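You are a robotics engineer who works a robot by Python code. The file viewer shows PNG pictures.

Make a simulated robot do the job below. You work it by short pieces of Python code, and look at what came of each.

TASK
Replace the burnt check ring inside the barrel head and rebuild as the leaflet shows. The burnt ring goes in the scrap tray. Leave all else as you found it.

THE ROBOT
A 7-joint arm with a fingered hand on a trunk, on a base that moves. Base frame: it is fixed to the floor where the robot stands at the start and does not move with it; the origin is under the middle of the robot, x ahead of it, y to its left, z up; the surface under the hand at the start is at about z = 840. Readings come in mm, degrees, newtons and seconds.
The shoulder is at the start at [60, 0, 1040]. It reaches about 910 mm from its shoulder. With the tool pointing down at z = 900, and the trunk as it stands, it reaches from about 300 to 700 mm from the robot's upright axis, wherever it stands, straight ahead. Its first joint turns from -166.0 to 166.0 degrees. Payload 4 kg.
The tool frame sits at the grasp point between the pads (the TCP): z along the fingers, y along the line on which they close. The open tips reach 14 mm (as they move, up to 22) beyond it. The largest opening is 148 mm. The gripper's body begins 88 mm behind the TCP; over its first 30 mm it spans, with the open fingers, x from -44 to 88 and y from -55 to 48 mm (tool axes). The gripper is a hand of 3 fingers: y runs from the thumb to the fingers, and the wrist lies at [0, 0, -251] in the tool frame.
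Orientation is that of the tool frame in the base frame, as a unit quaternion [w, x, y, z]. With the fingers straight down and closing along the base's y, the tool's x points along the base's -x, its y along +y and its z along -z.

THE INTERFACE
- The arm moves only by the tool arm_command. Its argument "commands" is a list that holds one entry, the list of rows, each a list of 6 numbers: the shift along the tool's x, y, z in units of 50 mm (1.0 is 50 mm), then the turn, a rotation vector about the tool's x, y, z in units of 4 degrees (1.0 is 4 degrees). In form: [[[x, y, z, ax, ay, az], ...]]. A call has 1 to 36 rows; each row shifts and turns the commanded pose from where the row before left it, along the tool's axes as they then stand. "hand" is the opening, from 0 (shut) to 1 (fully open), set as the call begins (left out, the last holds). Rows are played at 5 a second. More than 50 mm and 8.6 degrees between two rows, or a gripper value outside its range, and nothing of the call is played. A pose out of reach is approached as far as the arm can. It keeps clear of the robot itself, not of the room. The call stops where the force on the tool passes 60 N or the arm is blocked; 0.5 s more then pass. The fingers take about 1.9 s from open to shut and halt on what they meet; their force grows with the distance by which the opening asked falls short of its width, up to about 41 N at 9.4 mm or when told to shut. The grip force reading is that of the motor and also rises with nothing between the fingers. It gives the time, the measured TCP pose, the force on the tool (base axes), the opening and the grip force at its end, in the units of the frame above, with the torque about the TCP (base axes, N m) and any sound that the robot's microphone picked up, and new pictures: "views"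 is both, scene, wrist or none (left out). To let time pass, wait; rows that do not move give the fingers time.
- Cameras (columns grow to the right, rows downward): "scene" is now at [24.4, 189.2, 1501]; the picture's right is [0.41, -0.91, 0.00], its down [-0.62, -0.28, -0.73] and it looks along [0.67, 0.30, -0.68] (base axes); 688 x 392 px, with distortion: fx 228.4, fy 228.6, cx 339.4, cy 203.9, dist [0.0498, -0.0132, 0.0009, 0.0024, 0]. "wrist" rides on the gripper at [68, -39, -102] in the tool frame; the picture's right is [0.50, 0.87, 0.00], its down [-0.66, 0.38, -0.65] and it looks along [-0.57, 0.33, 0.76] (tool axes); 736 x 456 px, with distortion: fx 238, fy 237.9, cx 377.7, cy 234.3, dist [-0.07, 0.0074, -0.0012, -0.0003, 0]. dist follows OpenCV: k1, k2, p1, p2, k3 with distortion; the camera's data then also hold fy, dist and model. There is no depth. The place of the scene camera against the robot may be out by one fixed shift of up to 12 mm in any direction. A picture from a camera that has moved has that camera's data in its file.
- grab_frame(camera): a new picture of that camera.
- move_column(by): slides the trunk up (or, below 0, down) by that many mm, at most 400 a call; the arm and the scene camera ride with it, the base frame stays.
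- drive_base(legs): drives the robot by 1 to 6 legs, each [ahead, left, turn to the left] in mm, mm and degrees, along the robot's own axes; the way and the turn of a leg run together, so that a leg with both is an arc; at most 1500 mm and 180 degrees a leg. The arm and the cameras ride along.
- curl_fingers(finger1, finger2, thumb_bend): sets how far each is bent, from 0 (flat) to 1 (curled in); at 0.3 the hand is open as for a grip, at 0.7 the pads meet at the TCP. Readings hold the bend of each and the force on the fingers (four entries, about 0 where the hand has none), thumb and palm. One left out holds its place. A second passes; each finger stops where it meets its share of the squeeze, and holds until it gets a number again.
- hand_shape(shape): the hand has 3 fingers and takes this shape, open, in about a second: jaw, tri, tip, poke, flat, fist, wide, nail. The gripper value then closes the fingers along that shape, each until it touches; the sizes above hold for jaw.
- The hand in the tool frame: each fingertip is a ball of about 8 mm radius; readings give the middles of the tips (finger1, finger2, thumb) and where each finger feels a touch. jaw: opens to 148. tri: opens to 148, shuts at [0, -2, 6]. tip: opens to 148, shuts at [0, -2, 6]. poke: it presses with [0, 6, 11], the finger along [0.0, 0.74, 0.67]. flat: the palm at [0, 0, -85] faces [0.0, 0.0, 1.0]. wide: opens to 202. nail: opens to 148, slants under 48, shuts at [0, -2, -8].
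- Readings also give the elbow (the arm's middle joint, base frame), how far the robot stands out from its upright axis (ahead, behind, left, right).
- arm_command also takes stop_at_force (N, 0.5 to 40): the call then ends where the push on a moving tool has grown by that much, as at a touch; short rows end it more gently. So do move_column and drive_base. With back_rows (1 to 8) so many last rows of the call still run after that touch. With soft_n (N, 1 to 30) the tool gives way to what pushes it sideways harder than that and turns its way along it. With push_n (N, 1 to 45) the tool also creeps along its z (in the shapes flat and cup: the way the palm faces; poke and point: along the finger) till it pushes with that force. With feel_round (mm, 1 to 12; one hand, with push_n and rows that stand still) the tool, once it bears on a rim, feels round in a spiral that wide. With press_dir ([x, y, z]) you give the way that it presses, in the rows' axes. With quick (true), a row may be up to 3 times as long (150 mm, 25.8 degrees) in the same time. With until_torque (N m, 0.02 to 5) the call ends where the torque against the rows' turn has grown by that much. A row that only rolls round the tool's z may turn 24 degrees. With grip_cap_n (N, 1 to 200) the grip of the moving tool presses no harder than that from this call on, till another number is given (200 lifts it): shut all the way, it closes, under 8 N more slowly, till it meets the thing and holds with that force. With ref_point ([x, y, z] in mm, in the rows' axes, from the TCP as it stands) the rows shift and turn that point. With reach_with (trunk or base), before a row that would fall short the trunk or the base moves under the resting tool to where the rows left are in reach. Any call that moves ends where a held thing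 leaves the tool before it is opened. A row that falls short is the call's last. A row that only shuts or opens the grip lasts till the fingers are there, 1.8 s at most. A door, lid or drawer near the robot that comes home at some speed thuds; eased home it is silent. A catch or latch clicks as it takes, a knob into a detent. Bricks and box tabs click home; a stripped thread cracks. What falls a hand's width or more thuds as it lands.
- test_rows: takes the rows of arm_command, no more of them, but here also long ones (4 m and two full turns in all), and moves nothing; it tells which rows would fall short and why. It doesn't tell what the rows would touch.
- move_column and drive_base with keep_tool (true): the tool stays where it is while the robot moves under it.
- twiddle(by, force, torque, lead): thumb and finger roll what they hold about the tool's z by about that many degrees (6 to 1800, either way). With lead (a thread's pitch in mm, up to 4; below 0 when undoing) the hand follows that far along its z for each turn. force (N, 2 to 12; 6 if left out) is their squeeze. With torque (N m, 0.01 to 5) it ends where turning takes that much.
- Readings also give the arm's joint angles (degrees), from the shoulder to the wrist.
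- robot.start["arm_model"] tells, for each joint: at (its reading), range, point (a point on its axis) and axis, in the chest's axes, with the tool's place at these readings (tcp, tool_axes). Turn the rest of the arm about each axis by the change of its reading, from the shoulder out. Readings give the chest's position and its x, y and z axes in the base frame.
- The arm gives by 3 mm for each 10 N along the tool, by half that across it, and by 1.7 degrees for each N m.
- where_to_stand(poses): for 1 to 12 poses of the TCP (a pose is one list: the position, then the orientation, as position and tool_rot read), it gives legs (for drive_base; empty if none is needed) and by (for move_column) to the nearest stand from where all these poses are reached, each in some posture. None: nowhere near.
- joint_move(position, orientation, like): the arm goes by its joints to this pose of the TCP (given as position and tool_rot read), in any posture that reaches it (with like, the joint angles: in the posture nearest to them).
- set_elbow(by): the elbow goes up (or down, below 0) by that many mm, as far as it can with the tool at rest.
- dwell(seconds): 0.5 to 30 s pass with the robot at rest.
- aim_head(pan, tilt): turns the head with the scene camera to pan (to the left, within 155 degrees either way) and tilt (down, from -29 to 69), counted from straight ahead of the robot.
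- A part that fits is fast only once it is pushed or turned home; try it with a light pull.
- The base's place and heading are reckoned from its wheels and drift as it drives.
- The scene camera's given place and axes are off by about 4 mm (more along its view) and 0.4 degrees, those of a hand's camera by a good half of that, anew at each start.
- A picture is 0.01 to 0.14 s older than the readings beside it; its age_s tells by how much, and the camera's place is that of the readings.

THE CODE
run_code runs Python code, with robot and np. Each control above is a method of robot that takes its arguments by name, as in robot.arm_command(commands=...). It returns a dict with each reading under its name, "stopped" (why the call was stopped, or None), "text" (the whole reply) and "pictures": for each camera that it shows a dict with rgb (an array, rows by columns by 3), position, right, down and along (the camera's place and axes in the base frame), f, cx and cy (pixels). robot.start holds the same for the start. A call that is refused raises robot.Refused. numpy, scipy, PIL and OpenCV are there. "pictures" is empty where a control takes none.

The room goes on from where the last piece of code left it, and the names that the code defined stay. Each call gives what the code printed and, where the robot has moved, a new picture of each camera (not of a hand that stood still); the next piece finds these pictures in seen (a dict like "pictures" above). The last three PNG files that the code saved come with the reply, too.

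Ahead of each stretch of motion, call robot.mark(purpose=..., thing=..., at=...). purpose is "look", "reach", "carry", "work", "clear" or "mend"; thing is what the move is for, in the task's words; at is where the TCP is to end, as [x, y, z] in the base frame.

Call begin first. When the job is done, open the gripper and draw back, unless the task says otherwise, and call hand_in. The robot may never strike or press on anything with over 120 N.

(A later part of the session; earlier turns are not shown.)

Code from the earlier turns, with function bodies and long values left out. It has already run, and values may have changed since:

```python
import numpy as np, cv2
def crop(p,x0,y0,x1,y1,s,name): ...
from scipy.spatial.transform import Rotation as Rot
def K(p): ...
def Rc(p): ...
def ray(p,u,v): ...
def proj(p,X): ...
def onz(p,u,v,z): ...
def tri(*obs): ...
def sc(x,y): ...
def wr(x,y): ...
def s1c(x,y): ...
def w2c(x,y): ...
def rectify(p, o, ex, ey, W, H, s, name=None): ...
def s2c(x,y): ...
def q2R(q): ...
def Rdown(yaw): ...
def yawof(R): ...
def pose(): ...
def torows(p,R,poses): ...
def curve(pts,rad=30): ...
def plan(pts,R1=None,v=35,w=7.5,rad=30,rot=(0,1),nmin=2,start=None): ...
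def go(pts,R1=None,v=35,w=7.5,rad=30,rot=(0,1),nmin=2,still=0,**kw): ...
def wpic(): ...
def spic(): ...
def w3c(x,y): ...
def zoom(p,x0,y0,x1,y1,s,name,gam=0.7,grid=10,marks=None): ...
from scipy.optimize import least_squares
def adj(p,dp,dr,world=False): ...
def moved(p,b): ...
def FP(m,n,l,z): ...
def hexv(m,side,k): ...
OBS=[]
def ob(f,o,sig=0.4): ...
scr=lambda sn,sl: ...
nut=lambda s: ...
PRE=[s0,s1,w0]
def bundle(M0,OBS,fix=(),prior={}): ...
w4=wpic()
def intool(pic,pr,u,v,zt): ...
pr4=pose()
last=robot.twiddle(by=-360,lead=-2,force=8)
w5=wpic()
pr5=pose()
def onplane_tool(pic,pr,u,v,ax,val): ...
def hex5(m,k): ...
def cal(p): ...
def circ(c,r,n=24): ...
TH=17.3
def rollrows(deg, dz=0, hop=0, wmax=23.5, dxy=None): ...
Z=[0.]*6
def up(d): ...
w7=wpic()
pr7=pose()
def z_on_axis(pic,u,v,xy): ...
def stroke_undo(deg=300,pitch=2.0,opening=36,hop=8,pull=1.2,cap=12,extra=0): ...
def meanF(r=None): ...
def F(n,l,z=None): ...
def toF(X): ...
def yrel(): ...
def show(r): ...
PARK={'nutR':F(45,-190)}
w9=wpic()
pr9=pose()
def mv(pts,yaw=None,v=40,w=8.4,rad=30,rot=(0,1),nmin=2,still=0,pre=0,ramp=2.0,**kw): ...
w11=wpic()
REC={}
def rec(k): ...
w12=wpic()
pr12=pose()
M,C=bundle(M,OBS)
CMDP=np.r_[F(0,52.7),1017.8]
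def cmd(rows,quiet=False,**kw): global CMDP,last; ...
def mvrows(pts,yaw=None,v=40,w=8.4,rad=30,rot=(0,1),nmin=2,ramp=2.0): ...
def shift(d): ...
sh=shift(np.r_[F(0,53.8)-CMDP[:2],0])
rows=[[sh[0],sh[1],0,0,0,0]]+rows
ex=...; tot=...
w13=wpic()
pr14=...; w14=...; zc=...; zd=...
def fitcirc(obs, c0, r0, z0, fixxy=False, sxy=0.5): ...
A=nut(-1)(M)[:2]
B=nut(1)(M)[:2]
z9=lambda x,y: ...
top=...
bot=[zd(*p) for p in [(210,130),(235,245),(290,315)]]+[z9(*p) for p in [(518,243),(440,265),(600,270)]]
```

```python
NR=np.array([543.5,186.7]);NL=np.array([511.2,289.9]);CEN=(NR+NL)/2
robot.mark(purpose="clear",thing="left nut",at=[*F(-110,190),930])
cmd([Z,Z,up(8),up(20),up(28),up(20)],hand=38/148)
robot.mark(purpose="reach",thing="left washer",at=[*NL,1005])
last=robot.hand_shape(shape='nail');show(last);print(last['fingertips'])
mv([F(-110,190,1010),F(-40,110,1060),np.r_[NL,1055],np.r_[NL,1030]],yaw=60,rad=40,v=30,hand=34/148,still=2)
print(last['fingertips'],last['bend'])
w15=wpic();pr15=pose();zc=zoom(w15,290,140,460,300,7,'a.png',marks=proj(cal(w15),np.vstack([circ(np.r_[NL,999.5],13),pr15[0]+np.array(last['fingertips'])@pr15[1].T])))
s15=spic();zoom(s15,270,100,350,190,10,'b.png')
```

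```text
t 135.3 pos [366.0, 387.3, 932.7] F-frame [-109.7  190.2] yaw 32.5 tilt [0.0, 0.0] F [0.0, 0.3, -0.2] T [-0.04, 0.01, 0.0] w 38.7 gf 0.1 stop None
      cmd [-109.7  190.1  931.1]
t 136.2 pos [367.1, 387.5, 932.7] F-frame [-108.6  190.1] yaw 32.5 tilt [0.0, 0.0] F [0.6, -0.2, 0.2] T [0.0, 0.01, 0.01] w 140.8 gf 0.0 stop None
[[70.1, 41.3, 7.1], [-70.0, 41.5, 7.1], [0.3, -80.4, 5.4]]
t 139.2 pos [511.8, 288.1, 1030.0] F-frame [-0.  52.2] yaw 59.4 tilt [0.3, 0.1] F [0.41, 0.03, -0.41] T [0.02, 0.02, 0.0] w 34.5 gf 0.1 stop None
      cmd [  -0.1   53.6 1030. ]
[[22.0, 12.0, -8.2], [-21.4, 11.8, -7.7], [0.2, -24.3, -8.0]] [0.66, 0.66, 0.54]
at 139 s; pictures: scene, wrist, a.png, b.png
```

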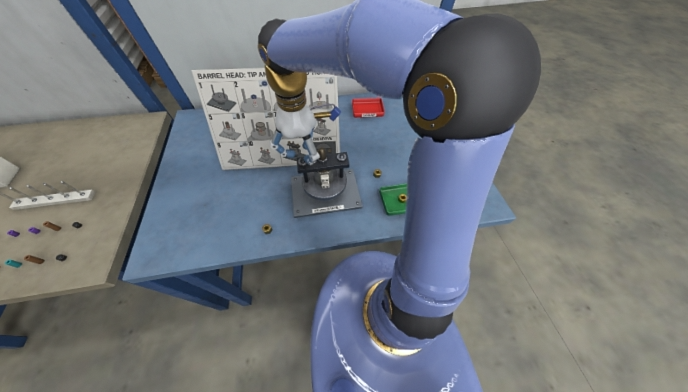

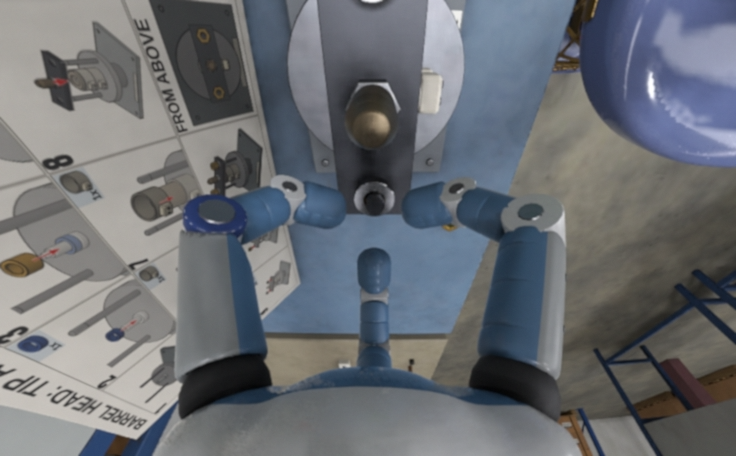

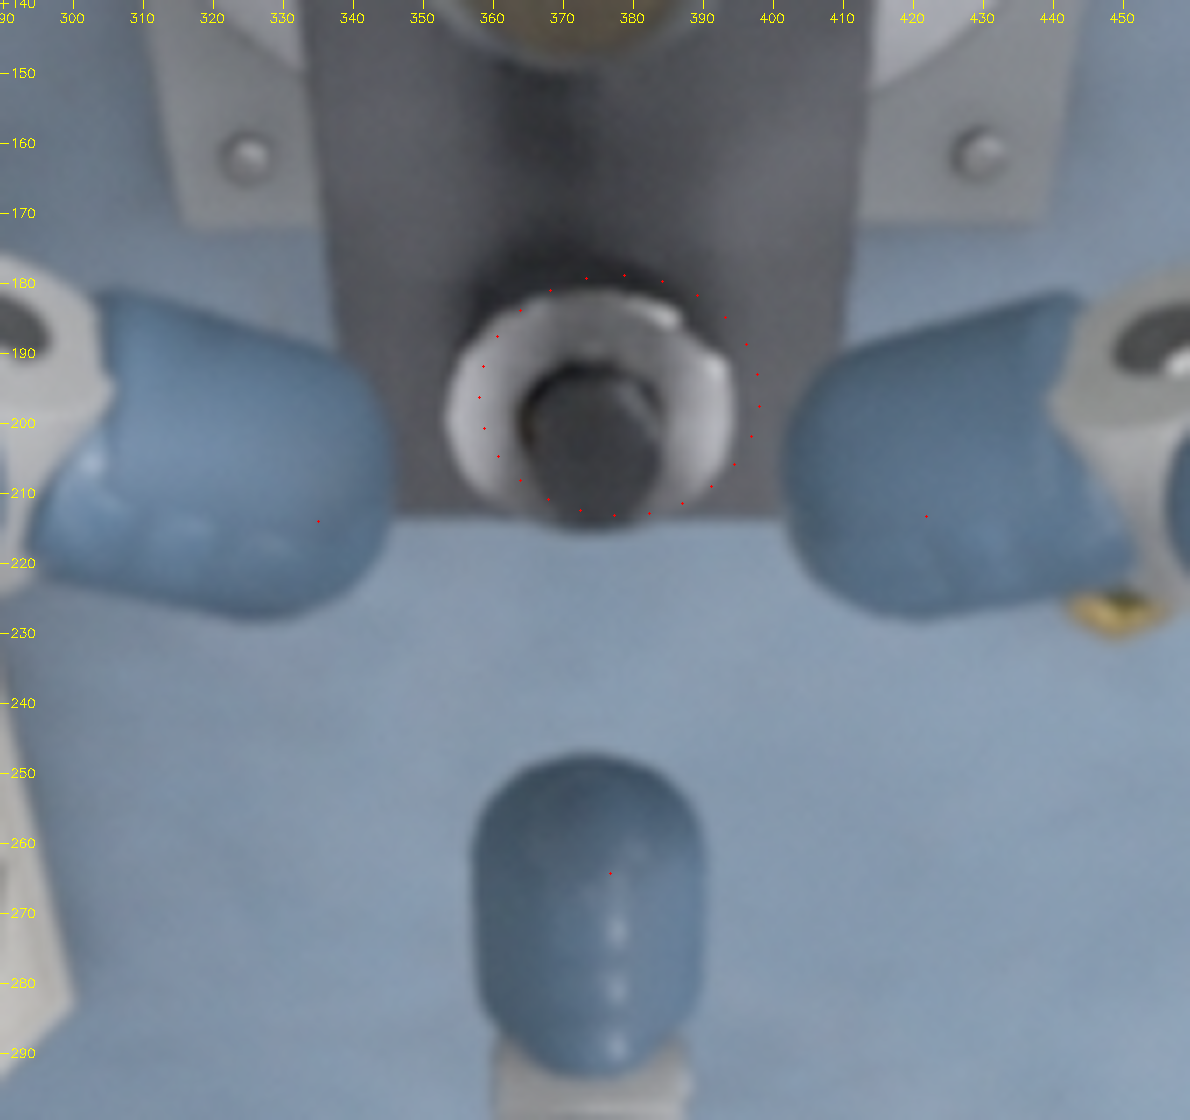

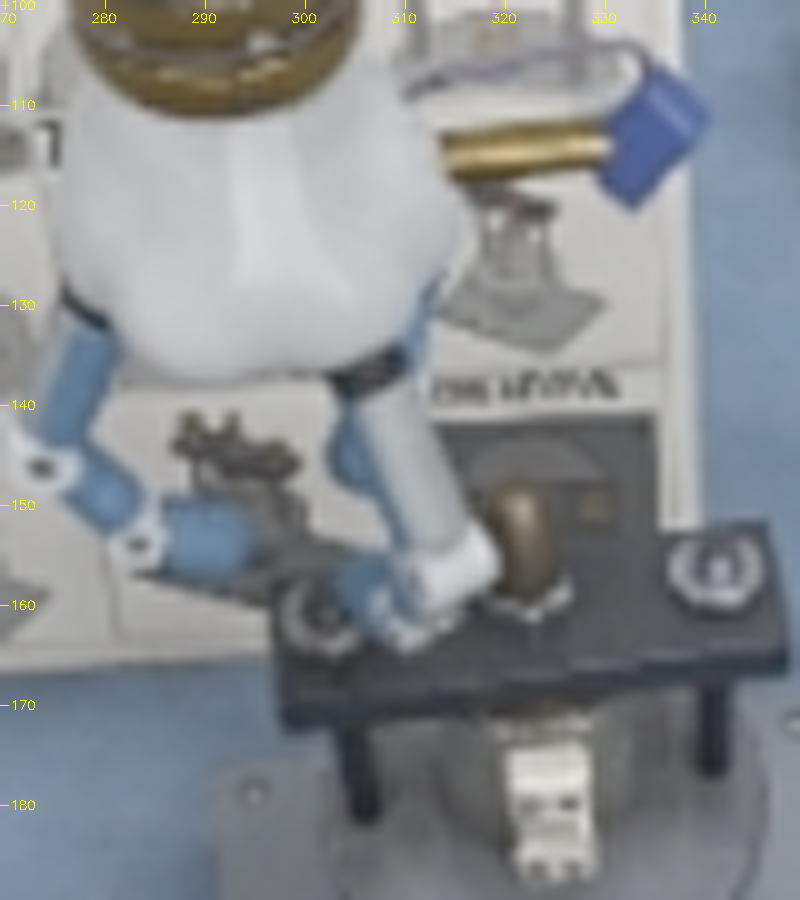

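```python
def camtool(pic,pr):
    p,R=pr;return np.round(R.T@(pic['position']-p),1).tolist(),np.round(R.T@pic['along'],4).tolist(),np.round(R.T@pic['right'],4).tolist()
for nm,a,b in [('w4',w4,pr4),('w5',w5,pr5),('w7',w7,pr7),('w9',w9,pr9),('w12',w12,pr12),('w14',w14,pr14),('w15',w15,pr15)]: print(nm,camtool(a,b))
for i in range(3):
    g=robot.grab_frame(camera='wrist');print({k:v for k,v in g.items() if k!='pictures'},g['pictures']['wrist']['position'],np.round(g['pictures']['wrist']['along'],4).tolist())
print(w15['position'],np.round(w15['along'],4).tolist())
print(proj(cal(w15),[scr(1,1)(M),scr(-1,1)(M)]),zc(247,158)[1:],zc(980,156)[1:])
print(C[:6])
```

```text
w4 ([70.6, -38.5, -100.9], [-0.5634, 0.328, 0.7583], [0.5017, 0.8651, -0.0015])
w5 ([67.7, -38.7, -100.1], [-0.5662, 0.3272, 0.7566], [0.501, 0.8655, 0.0006])
w7 ([68.1, -39.8, -100.5], [-0.5676, 0.3267, 0.7557], [0.4997, 0.8662, 0.0009])
w9 ([67.6, -38.8, -100.5], [-0.5672, 0.3277, 0.7556], [0.5012, 0.8654, 0.0009])
w12 ([68.5, -38.7, -100.7], [-0.5665, 0.3266, 0.7565], [0.4984, 0.8669, -0.0012])
w14 ([66.9, -41.8, -101.4], [-0.5661, 0.3253, 0.7574], [0.4988, 0.8667, 0.0007])
w15 ([67.0, -40.6, -100.7], [-0.5665, 0.3282, 0.756], [0.5017, 0.8651, 0.0003])
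{'stopped': None, 'text': 'taken', 'taken': ''} [ 535.4  213.5 1130.7] [-0.1855, 0.6276, -0.7562]
{'stopped': None, 'text': 'taken', 'taken': ''} [ 535.4  213.5 1130.7] [-0.1855, 0.6276, -0.7562]
{'stopped': None, 'text': 'taken', 'taken': ''} [ 535.4  213.5 1130.7] [-0.1855, 0.6276, -0.7562]
[ 535.4  213.5 1130.7] [-0.1855, 0.6276, -0.7562]
[[326.3 161.8]
 [430.8 161.5]] (324.85714285714283, 162.14285714285714) (429.57142857142856, 161.85714285714286)
[ 1.2 -1.  -2.7  0.   0.2 -0.1]
at 139 s; pictures: none, as the robot has not moved
```

```python
MP=np.array([68.0,-39.3,-101.2]);_al=np.array([-0.5664,0.327,0.7565]);_ri=np.array([0.5,0.866,0]);_al/=np.linalg.norm(_al);_ri-=_al*(_ri@_al);_ri/=np.linalg.norm(_ri)
MR=np.array([_ri,np.cross(_al,_ri),_al]).T
def repose(pic,p,R):
    q=dict(pic);q['position']=np.array(p)+R@MP;q['right'],q['down'],q['along']=(R@MR).T;return q
import inspect
def bundle(M0,OBS,fix=(),prior={},sp=0.8,sr=0.1):
    keys=[k for k in M0 if k not in fix];pics=[]
    for o in OBS:
        if not any(o[1] is p for p in pics): pics.append(o[1])
    idx=[[i for i,p in enumerate(pics) if p is o[1]][0] for o in OBS]
    nk=len(keys)
    def un(x):
        m=dict(M0);m.update(zip(keys,x[:nk]));c=x[nk:]
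        cams=[]
        for i,p in enumerate(pics):
            e=c[18+6*i:24+6*i]
            q=adj(p,c[0:3]+e[:3],c[3:6]+e[3:]) if p['f']>235 else adj(adj(p,c[6:9],[0,0,0],True),c[9:12]+e[:3],c[12:15]+e[3:])
            if any(p is z for z in PRE): q=moved(q,c[15:18])
            cams.append(q)
        return m,c,cams
    sg=np.r_[[2.3,2.3,3],[.23]*3,[6]*3,[3,3,5],[.4]*3,[8,8,1.5],np.tile([sp]*3+[sr]*3,len(pics))]
    def res(x):
        m,c,cams=un(x);r=[]
        for o,i in zip(OBS,idx):
            X=o[0](m);cam=cams[i]
            if isinstance(X,tuple): cam=adj(repose(o[1],np.zeros(3),np.eye(3)),c[0:3],c[3:6]);X=X[0]
            r.extend((proj(cam,X)[0]-[o[2],o[3]])/o[4])
        return np.r_[r,c/sg,[(m[k]-v[0])/v[1] for k,v in prior.items()]]
    x0=np.r_[[M0[k] for k in keys],np.zeros(len(sg))]
    s=least_squares(res,x0,loss='soft_l1',f_scale=2.5,x_scale='jac');m,c,cams=un(s.x)
    sd=np.sqrt(np.diag(np.linalg.inv(s.jac.T@s.jac)))
    print({k:(round(float(m[k]),1),round(float(sd[i]),1)) for i,k in enumerate(keys)})
    print('wrist',np.round(c[:6],2).tolist(),np.round(sd[nk:nk+6],2).tolist(),'scene',c[6:15],'base',c[15:18])
    rr=s.fun[:2*len(OBS)].reshape(-1,2);print('rms',np.sqrt((rr**2).mean()),'bad',[(i,rr[i]) for i in range(len(OBS)) if np.abs(rr[i]).max()>3])
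    return m,c
ob(scr(1,1),zc(247,158),0.5);ob(scr(-1,1),zc(980,156),0.5)
M['zw']=999.5
ob(lambda m:FP(m,0,m['a'],m['zw']),(w15,374,198.5),0.8)
# the gripped nut's top lies on the tool's axis (to 0.5 mm); its size gives the depth
M['zt']=-2
def hext(m,k):
    a=np.radians(k*60);return (np.array([m['rn']*np.cos(a),m['rn']*np.sin(a),m['zt']])+[0,-0.5,0],)
z11=lambda x,y:(w11,300+(x+.5)/7-.5,130+(y+.5)/7-.5)
for k,v in zip([-2,-1,0,1,2,3],[(343,683),(432,548),(622,552),(713,688),(615,806),(440,805)]): ob(lambda m,k=k:hext(m,k),z11(*v),1.5)
M,C=bundle(M,OBS);print(nut(-1)(M),nut(1)(M))
TC=lambda pic:cal(repose(pic,np.zeros(3),np.eye(3)))
def tl(pic,u,v,zt): return onz(TC(pic),u,v,zt)
print(proj(TC(w15),[[0,0,z] for z in (-8,0,6,20,30)]))
print('washer in tool',tl(w15,374,198.5,1030-999.5),tl(w15,374,198.5,1030-997.5))
```

```text
{'cx': (527.6, 0.4), 'cy': (238.5, 0.5), 'th': (17.2, 0.2), 'a': (54.2, 0.3), 'zn': (1019.9, 2.8), 'zp': (993.6, 2.8), 'pl': (71.3, 0.4), 'pw': (24.0, 0.2), 'pt': (12.6, 0.7), 'rn': (14.1, 0.1), 'sl': (95.0, 0.5), 'sw': (65.0, 0.4), 'zs': (851.5, 3.2), 'hr': (0.3, 0.4), 'hl': (1.3, 0.5), 'gx': (531.6, 1.3), 'gy': (-14.4, 1.2), 'gz': (856.4, 4.1), 'dzn': (0.1, 0.5), 'h5': (110.2, 0.6), 'zw': (1000.7, 3.1), 'zt': (-3.8, 2.8)}
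wrist [1.18, -0.95, -3.2, -0.05, 0.07, -0.02] [0.41, 1.8, 2.08, 0.11, 0.13, 0.14] scene [-2.1  4.2 -4.8 -0.9  1.2  1.9 -0.1 -0.  -0.1] base [-2.   3.3  0.3]
rms 0.7278378946805959 bad []
[ 543.6  186.7 1019.9] [ 511.6  290.3 1019.9]
[[375.2 233. ]
 [375.3 223.5]
 [375.4 217. ]
 [375.6 203.4]
 [375.7 194.8]]
washer in tool [-3.3  0.6 30.5] [-4.4  1.2 32.5]
at 139 s; pictures: none, as the robot has not moved
```

```python
d=pose()[1]@np.array([-2.7,0.2,0])
mv([CMDP+[d[0],d[1],-28]],yaw=60,v=12)
w16=wpic();pr16=pose()
zc=zoom(w16,290,150,460,300,7,'a.png',marks=proj(TC(w16),circ([0,0,CMDP[2]-1000.5],13)))
```

```text
t 140.4 pos [511.2, 291.9, 1003.0] F-frame [ 0.5 56. ] yaw 59.9 tilt [-0.1, 0.1] F [0.0, 0.4, 0.1] T [0.0, -0.04, -0.02] w 34.5 gf 0.1 stop None
      cmd [   1.    56.  1002.2]
at 140 s; pictures: scene, wrist, a.png
```

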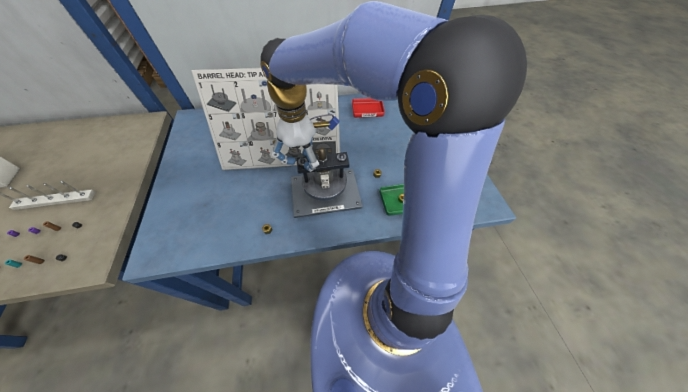

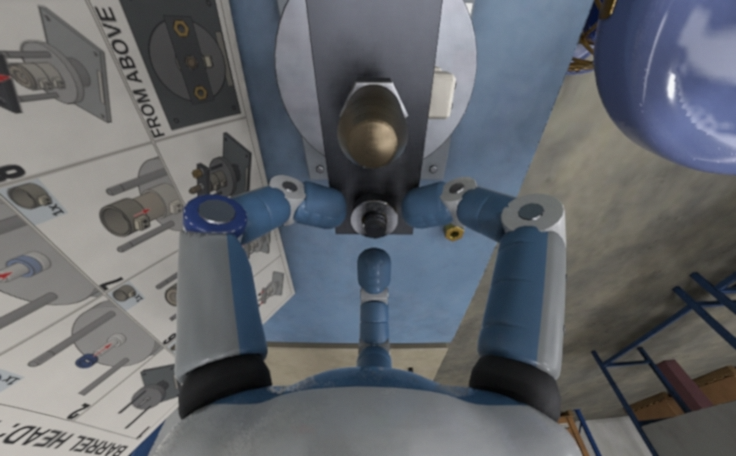

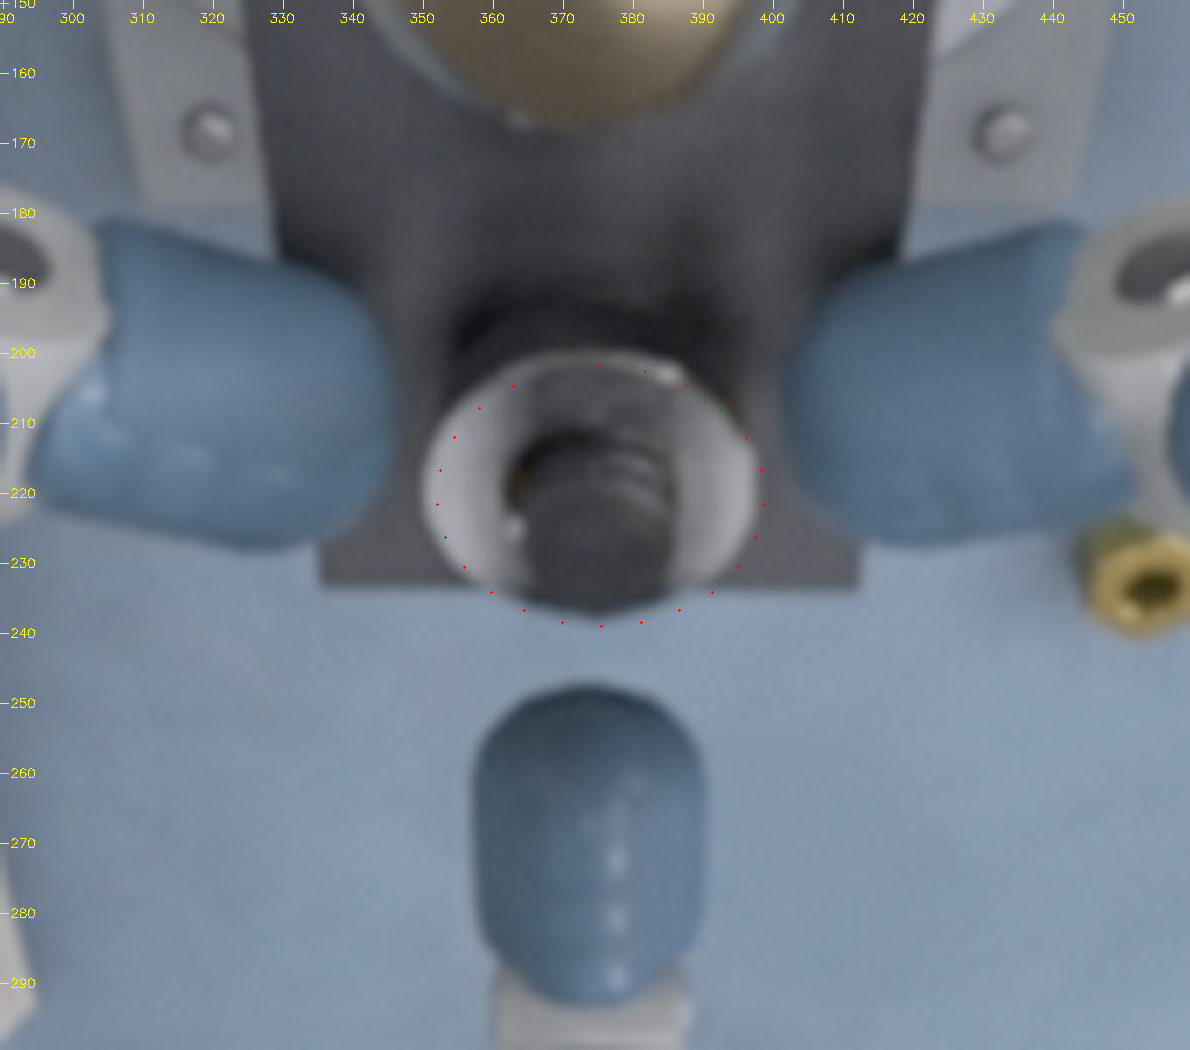

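```python
mv([np.r_[F(1.2,55.0),997.5]],v=6,nmin=1)
cmd([Z]*5,push_n=3)
print(last['fingertips'],last['finger forces'])
cmd([Z]*4,hand=0,grip_cap_n=5,push_n=3)
print(last['fingertips'],last['finger forces'])
w17=wpic();zc=zoom(w17,290,150,460,300,7,'a.png')
```

```text
t 141.1 pos [511.7, 289.9, 998.0] F-frame [ 0.4 53.9] yaw 59.9 tilt [0.0, 0.2] F [-0.2, 0.0, 0.0] T [-0.01, -0.03, -0.02] w 34.5 gf 0.0 stop None
      cmd [  1.   54.7 997.6]
t 142.2 pos [512.8, 291.3, 995.3] F-frame [ 1.9 54.9] yaw 59.9 tilt [0.0, 0.2] F [-0.1, -0.06, 0.92] T [-0.02, -0.01, 0.01] w 34.4 gf 0.1 stop None
    touch: [[17.5, 10.9, -1.1], -, [0.2, -25.0, -0.4]]
      cmd [  1.9  54.9 995.3]
[[22.5, 12.6, -9.5], [-21.4, 11.8, -7.7], [0.2, -24.3, -8.0]] [1.7, 0.0, 0.0, 0.0, 1.0, 0.1]
t 143.5 pos [511.4, 292.1, 995.3] F-frame [ 0.8 56.1] yaw 59.9 tilt [-0.1, 0.2] F [-0.85, 0.38, 2.96] T [0.04, -0.02, 0.04] w 23.8 gf 5.0 stop None
    touch: [[12.2, 5.9, -6.7], [-11.5, 10.5, 0.9], [1.6, -11.2, -8.5]]
      cmd [  0.8  56.1 995.3]
[[15.7, 8.6, -8.8], [-17.7, 10.0, -8.0], [0.9, -18.7, -8.4]] [4.8, 5.7, 0.0, 0.1, 2.1, 0.1]
at 144 s; pictures: scene, wrist, a.png
```

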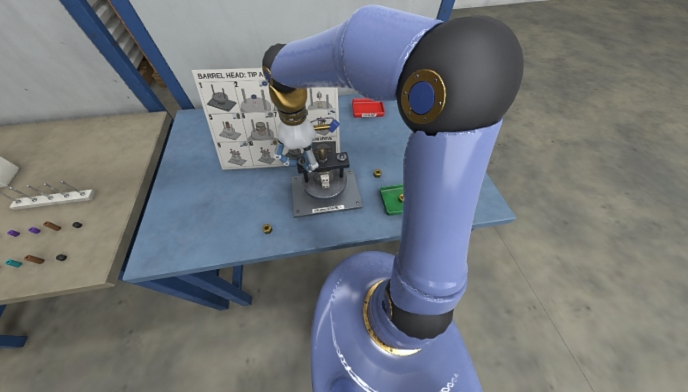

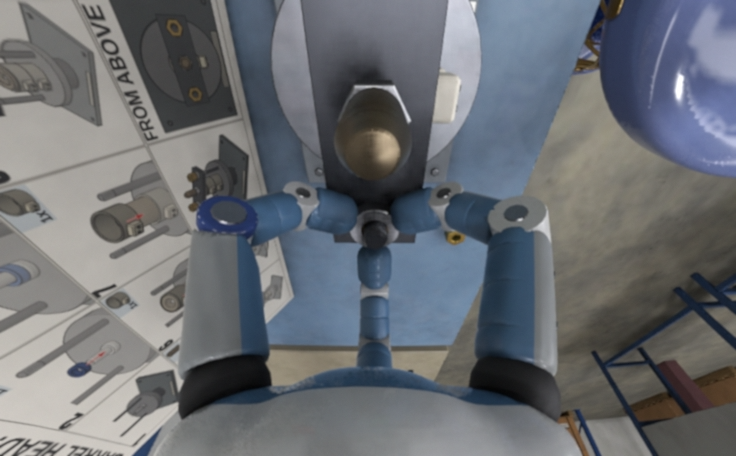

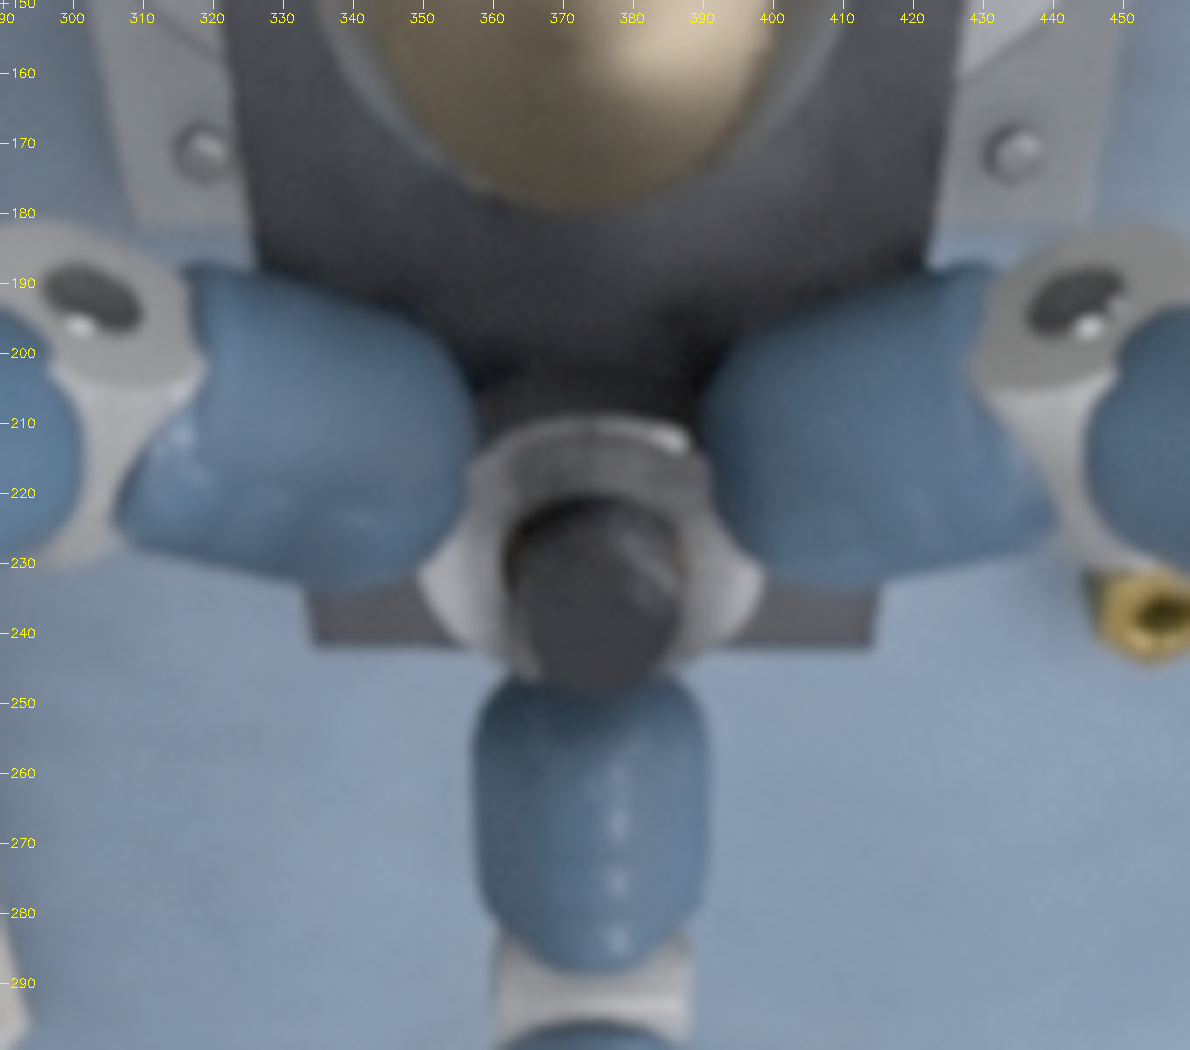

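```python
PARK['washL']=F(-110,262)
robot.mark(purpose="carry",thing="left washer",at=[*PARK['washL'],841])
CMDP=np.r_[F(1.0,55.0),995.0]
cmd([up(1),up(1),Z,Z]);print(last['fingertips'],last['finger forces'])
w18=wpic();zc=zoom(w18,290,150,460,300,7,'a.png')
```

```text
t 144.5 pos [511.6, 290.4, 995.3] F-frame [ 0.5 54.4] yaw 59.9 tilt [0.0, 0.2] F [-0.86, 2.84, -0.98] T [0.04, 0.03, -0.02] w 23.0 gf 4.8 stop None
    touch: [[11.6, 5.6, -8.7], [-12.5, 10.2, 0.6], [1.0, -12.1, -8.8]]
      cmd [  1.  55. 997.]
[[15.7, 8.6, -8.8], [-18.0, 10.2, -6.3], [0.9, -18.7, -8.4]] [3.1, 5.0, 0.0, 0.1, 2.2, 0.1]
at 145 s; pictures: scene, wrist, a.png
```

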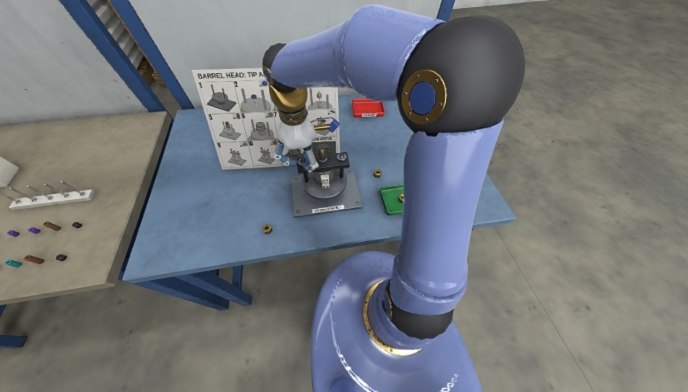

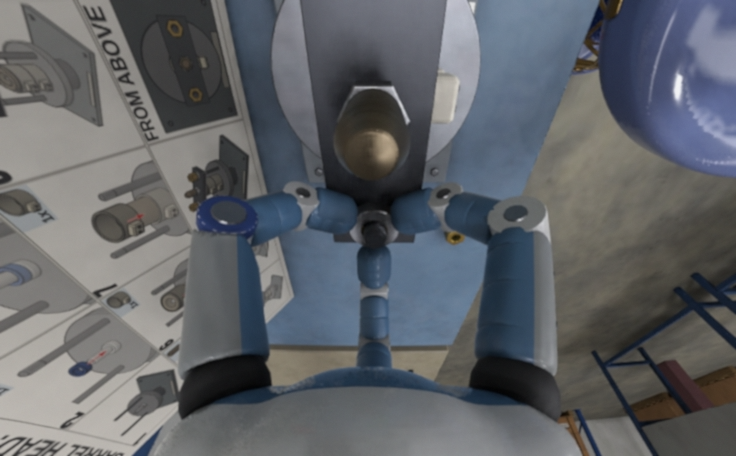

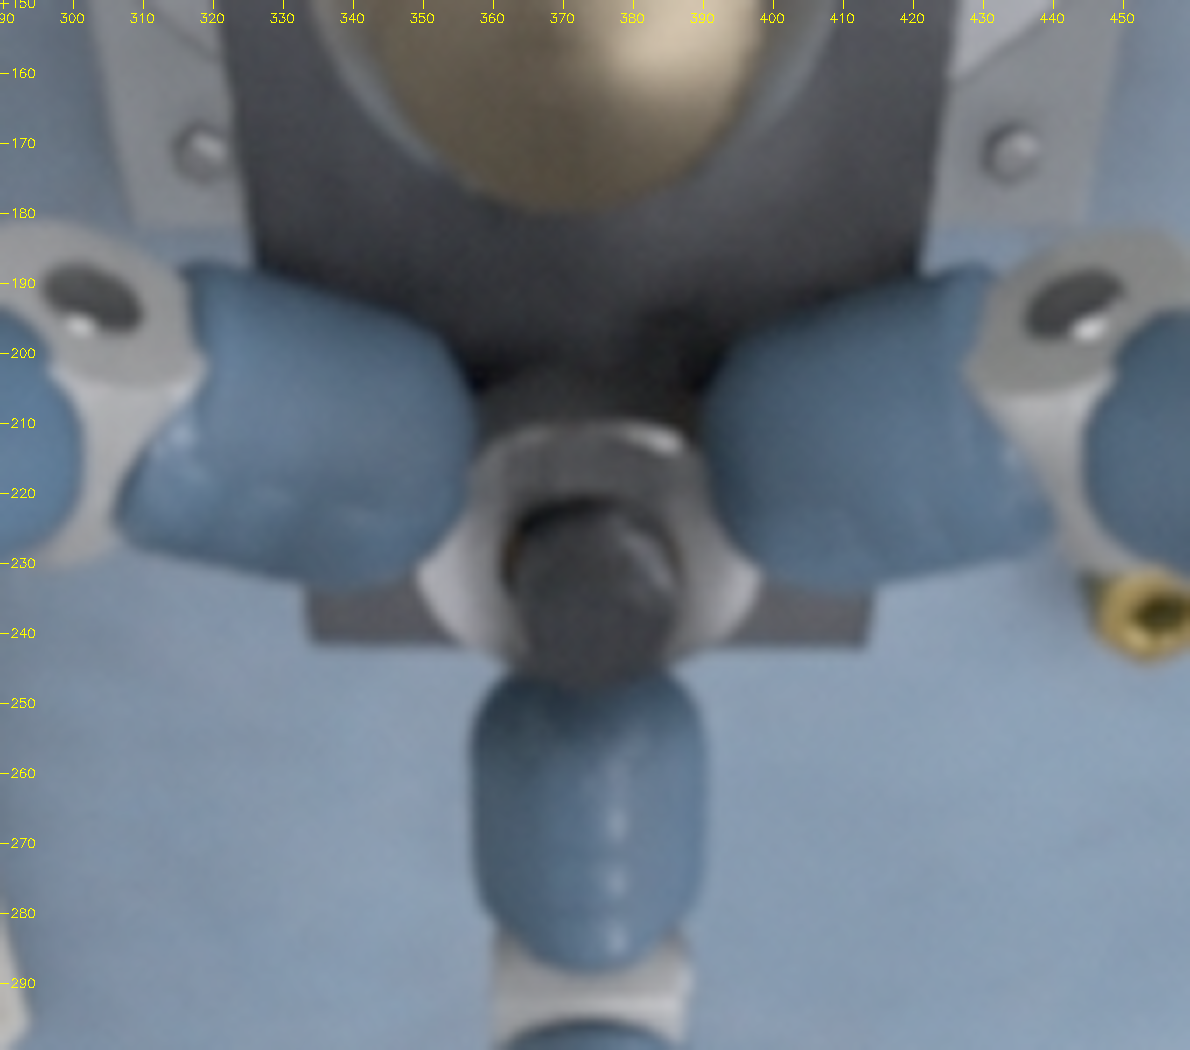

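```python
CMDP[2]=995.6
cmd([up(1.5),up(2.5),Z,Z]);print(last['fingertips'],last['finger forces'])
w18=wpic();zc=zoom(w18,290,150,460,300,7,'a.png')
```

```text
t 145.5 pos [512.4, 288.9, 1001.2] F-frame [ 0.8 52.8] yaw 59.9 tilt [0.0, 0.2] F [-1.28, 0.72, -0.28] T [-0.01, -0.02, 0.03] w 22.1 gf 3.7 stop None
    touch: [[10.9, 5.9, -8.0], [-11.3, 6.4, -7.8], [1.1, -12.1, -7.8]]
      cmd [   0.9   54.4 1000. ]
[[15.7, 8.8, -7.8], [-16.0, 10.5, -8.5], [0.9, -18.7, -8.4]] [3.3, 2.8, 0.1, 0.0, 1.9, 0.0]
at 146 s; pictures: scene, wrist, a.png
```

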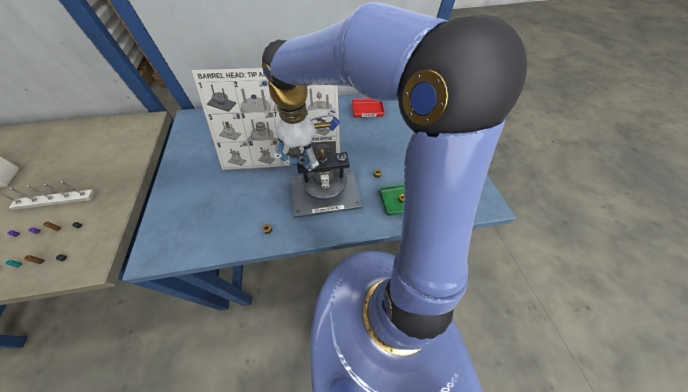

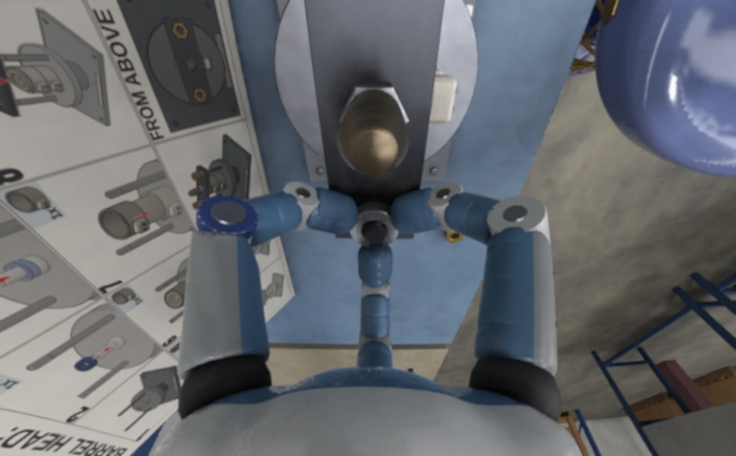

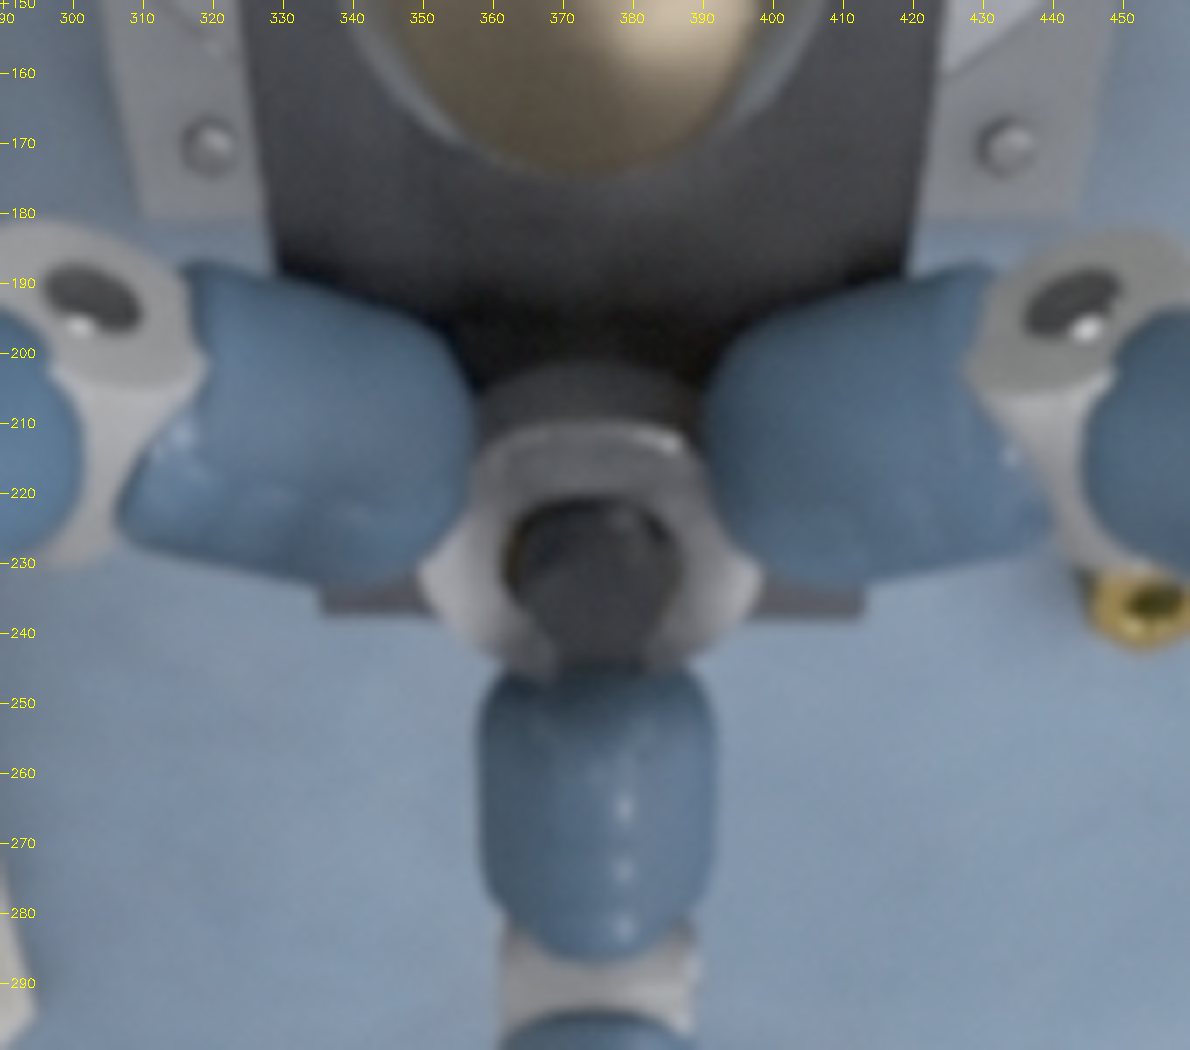

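```python
rec('washL_free')
c=CMDP.copy()
mv([c+[0,0,45],F(-60,170,1040),F(-110,262,960),F(-110,262,848)],yaw=60,rad=25,v=32,grip_cap_n=6)
print(last['fingertips'])
if not last['stopped']:
    cmd([up(-2.5)]*6,stop_at_force=2)
    w19=wpic();zc=zoom(w19,290,150,460,300,7,'a.png')
```

```text
t 148.9 pos [342.6, 453.8, 848.6] F-frame [-112.3  260.7] yaw 60.1 tilt [-0.0, -0.3] F [0.0, -0.1, -0.1] T [0.01, 0.01, -0.05] w 21.5 gf 5.8 stop None
    touch: [[10.2, 3.6, -7.9], [-10.6, 4.4, -7.5], [1.4, -13.1, -8.6]]
      cmd [-110.6  261.7  848.1]
[[16.1, 8.2, -8.8], [-16.5, 9.3, -7.3], [0.9, -18.7, -8.4]]
t 150.5 pos [343.8, 453.5, 840.3] F-frame [-111.3  260. ] yaw 60.1 tilt [0.1, -0.3] F [0.3, 0.6, 1.5] T [0.01, 0.01, 0.01] w 20.8 gf 6.3 stop stopped in row 5: the force on the tool changed by as much as was asked; the commanded pose now lies on the row's line, as far along as the tool got
    touch: [[11.2, 3.7, -7.8], [-10.7, 5.4, -6.2], [2.2, -13.5, -8.0]]
    stopped in row 5: the force on the tool changed by as much as was asked; the commanded pose now lies on the row's line, as far along as the tool got
      cmd [-110.6  261.6  840.3]
at 150 s; pictures: scene, wrist, a.png
```

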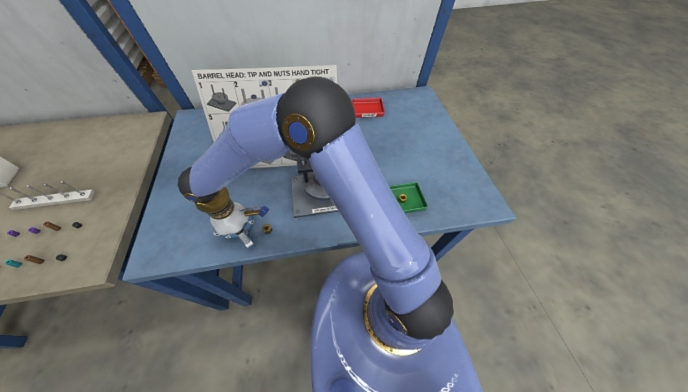

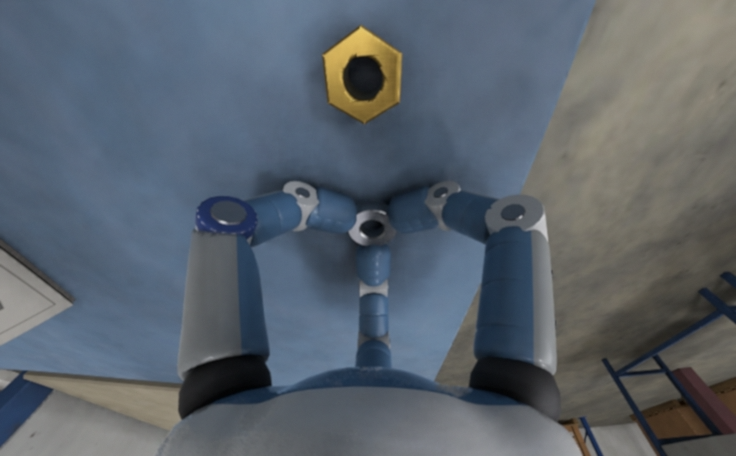

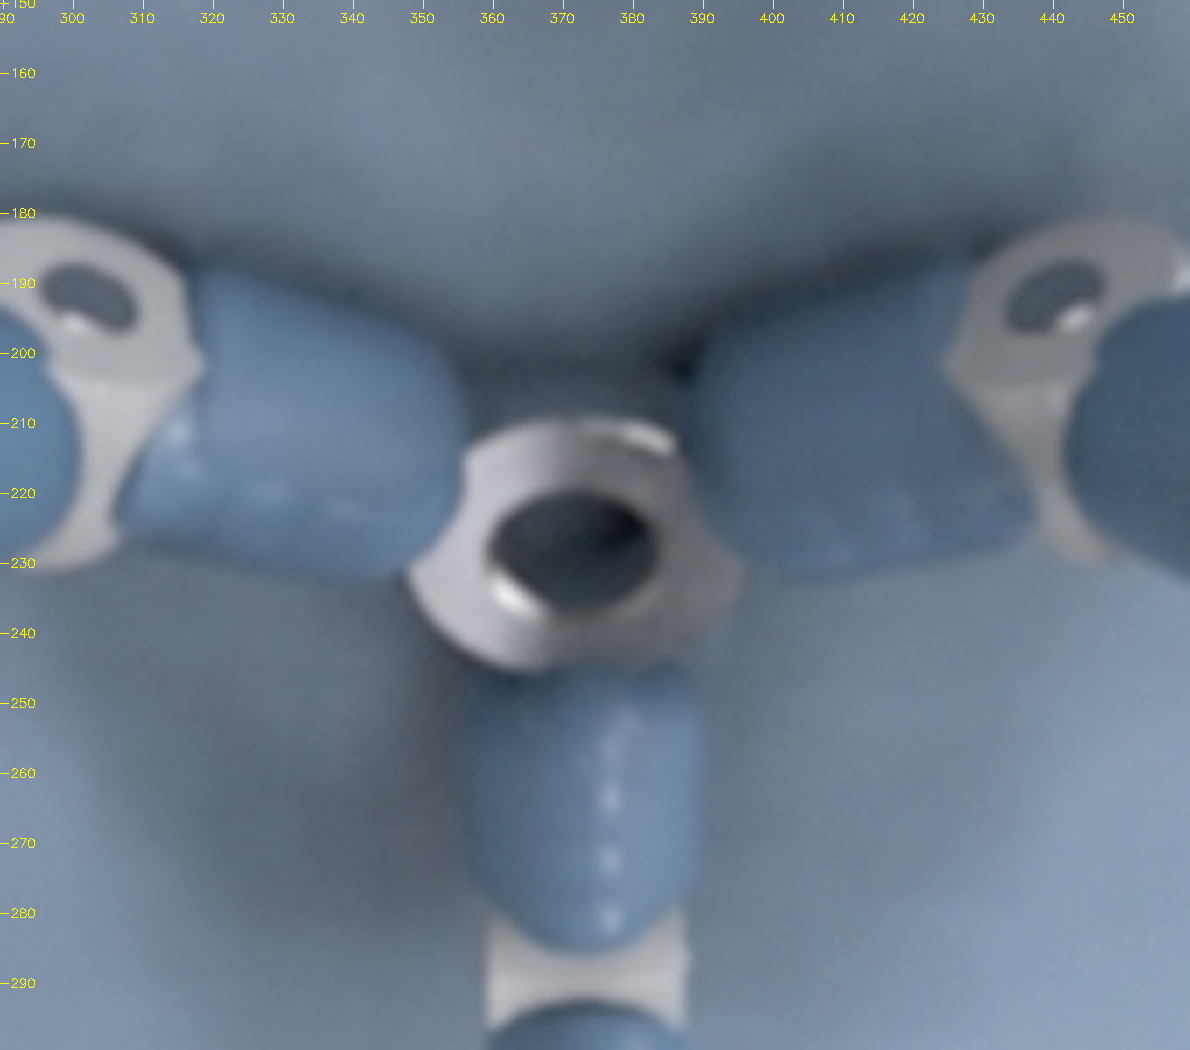

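```python
rec('washL_park');REC['washL_park']['cmd']=CMDP.copy()
robot.mark(purpose="clear",thing="left washer",at=[*F(-110,262),870])
cmd([up(0.7),Z,up(6),up(16)],hand=34/148)
robot.mark(purpose="reach",thing="right washer",at=[*NR,997])
mv([F(-110,262,960),F(-60,150,1065),F(0,-20,1065),np.r_[NR,1055],np.r_[NR,1012]],yaw=0,rad=40,still=1)
w20=wpic();zc=zoom(w20,290,150,460,300,7,'a.png',marks=proj(TC(w20),circ([0,0,CMDP[2]-1002],13)))
```

```text
t 152.5 pos [344.6, 454.7, 863.4] F-frame [-110.1  261. ] yaw 60.1 tilt [0.1, -0.3] F [0.0, 0.3, 0.4] T [-0.01, 0.0, -0.02] w 32.9 gf 0.1 stop None
      cmd [-110.5  261.5  863.1]
t 155.9 pos [542.9, 185.8, 1012.9] F-frame [ -0.8 -54.7] yaw 0.1 tilt [-0.0, 0.2] F [-0.6, -0.8, 0.7] T [-0.04, 0.0, 0.01] w 32.9 gf 0.1 stop None
      cmd [  -0.1  -54.2 1012.2]
at 156 s; pictures: scene, wrist, a.png
```

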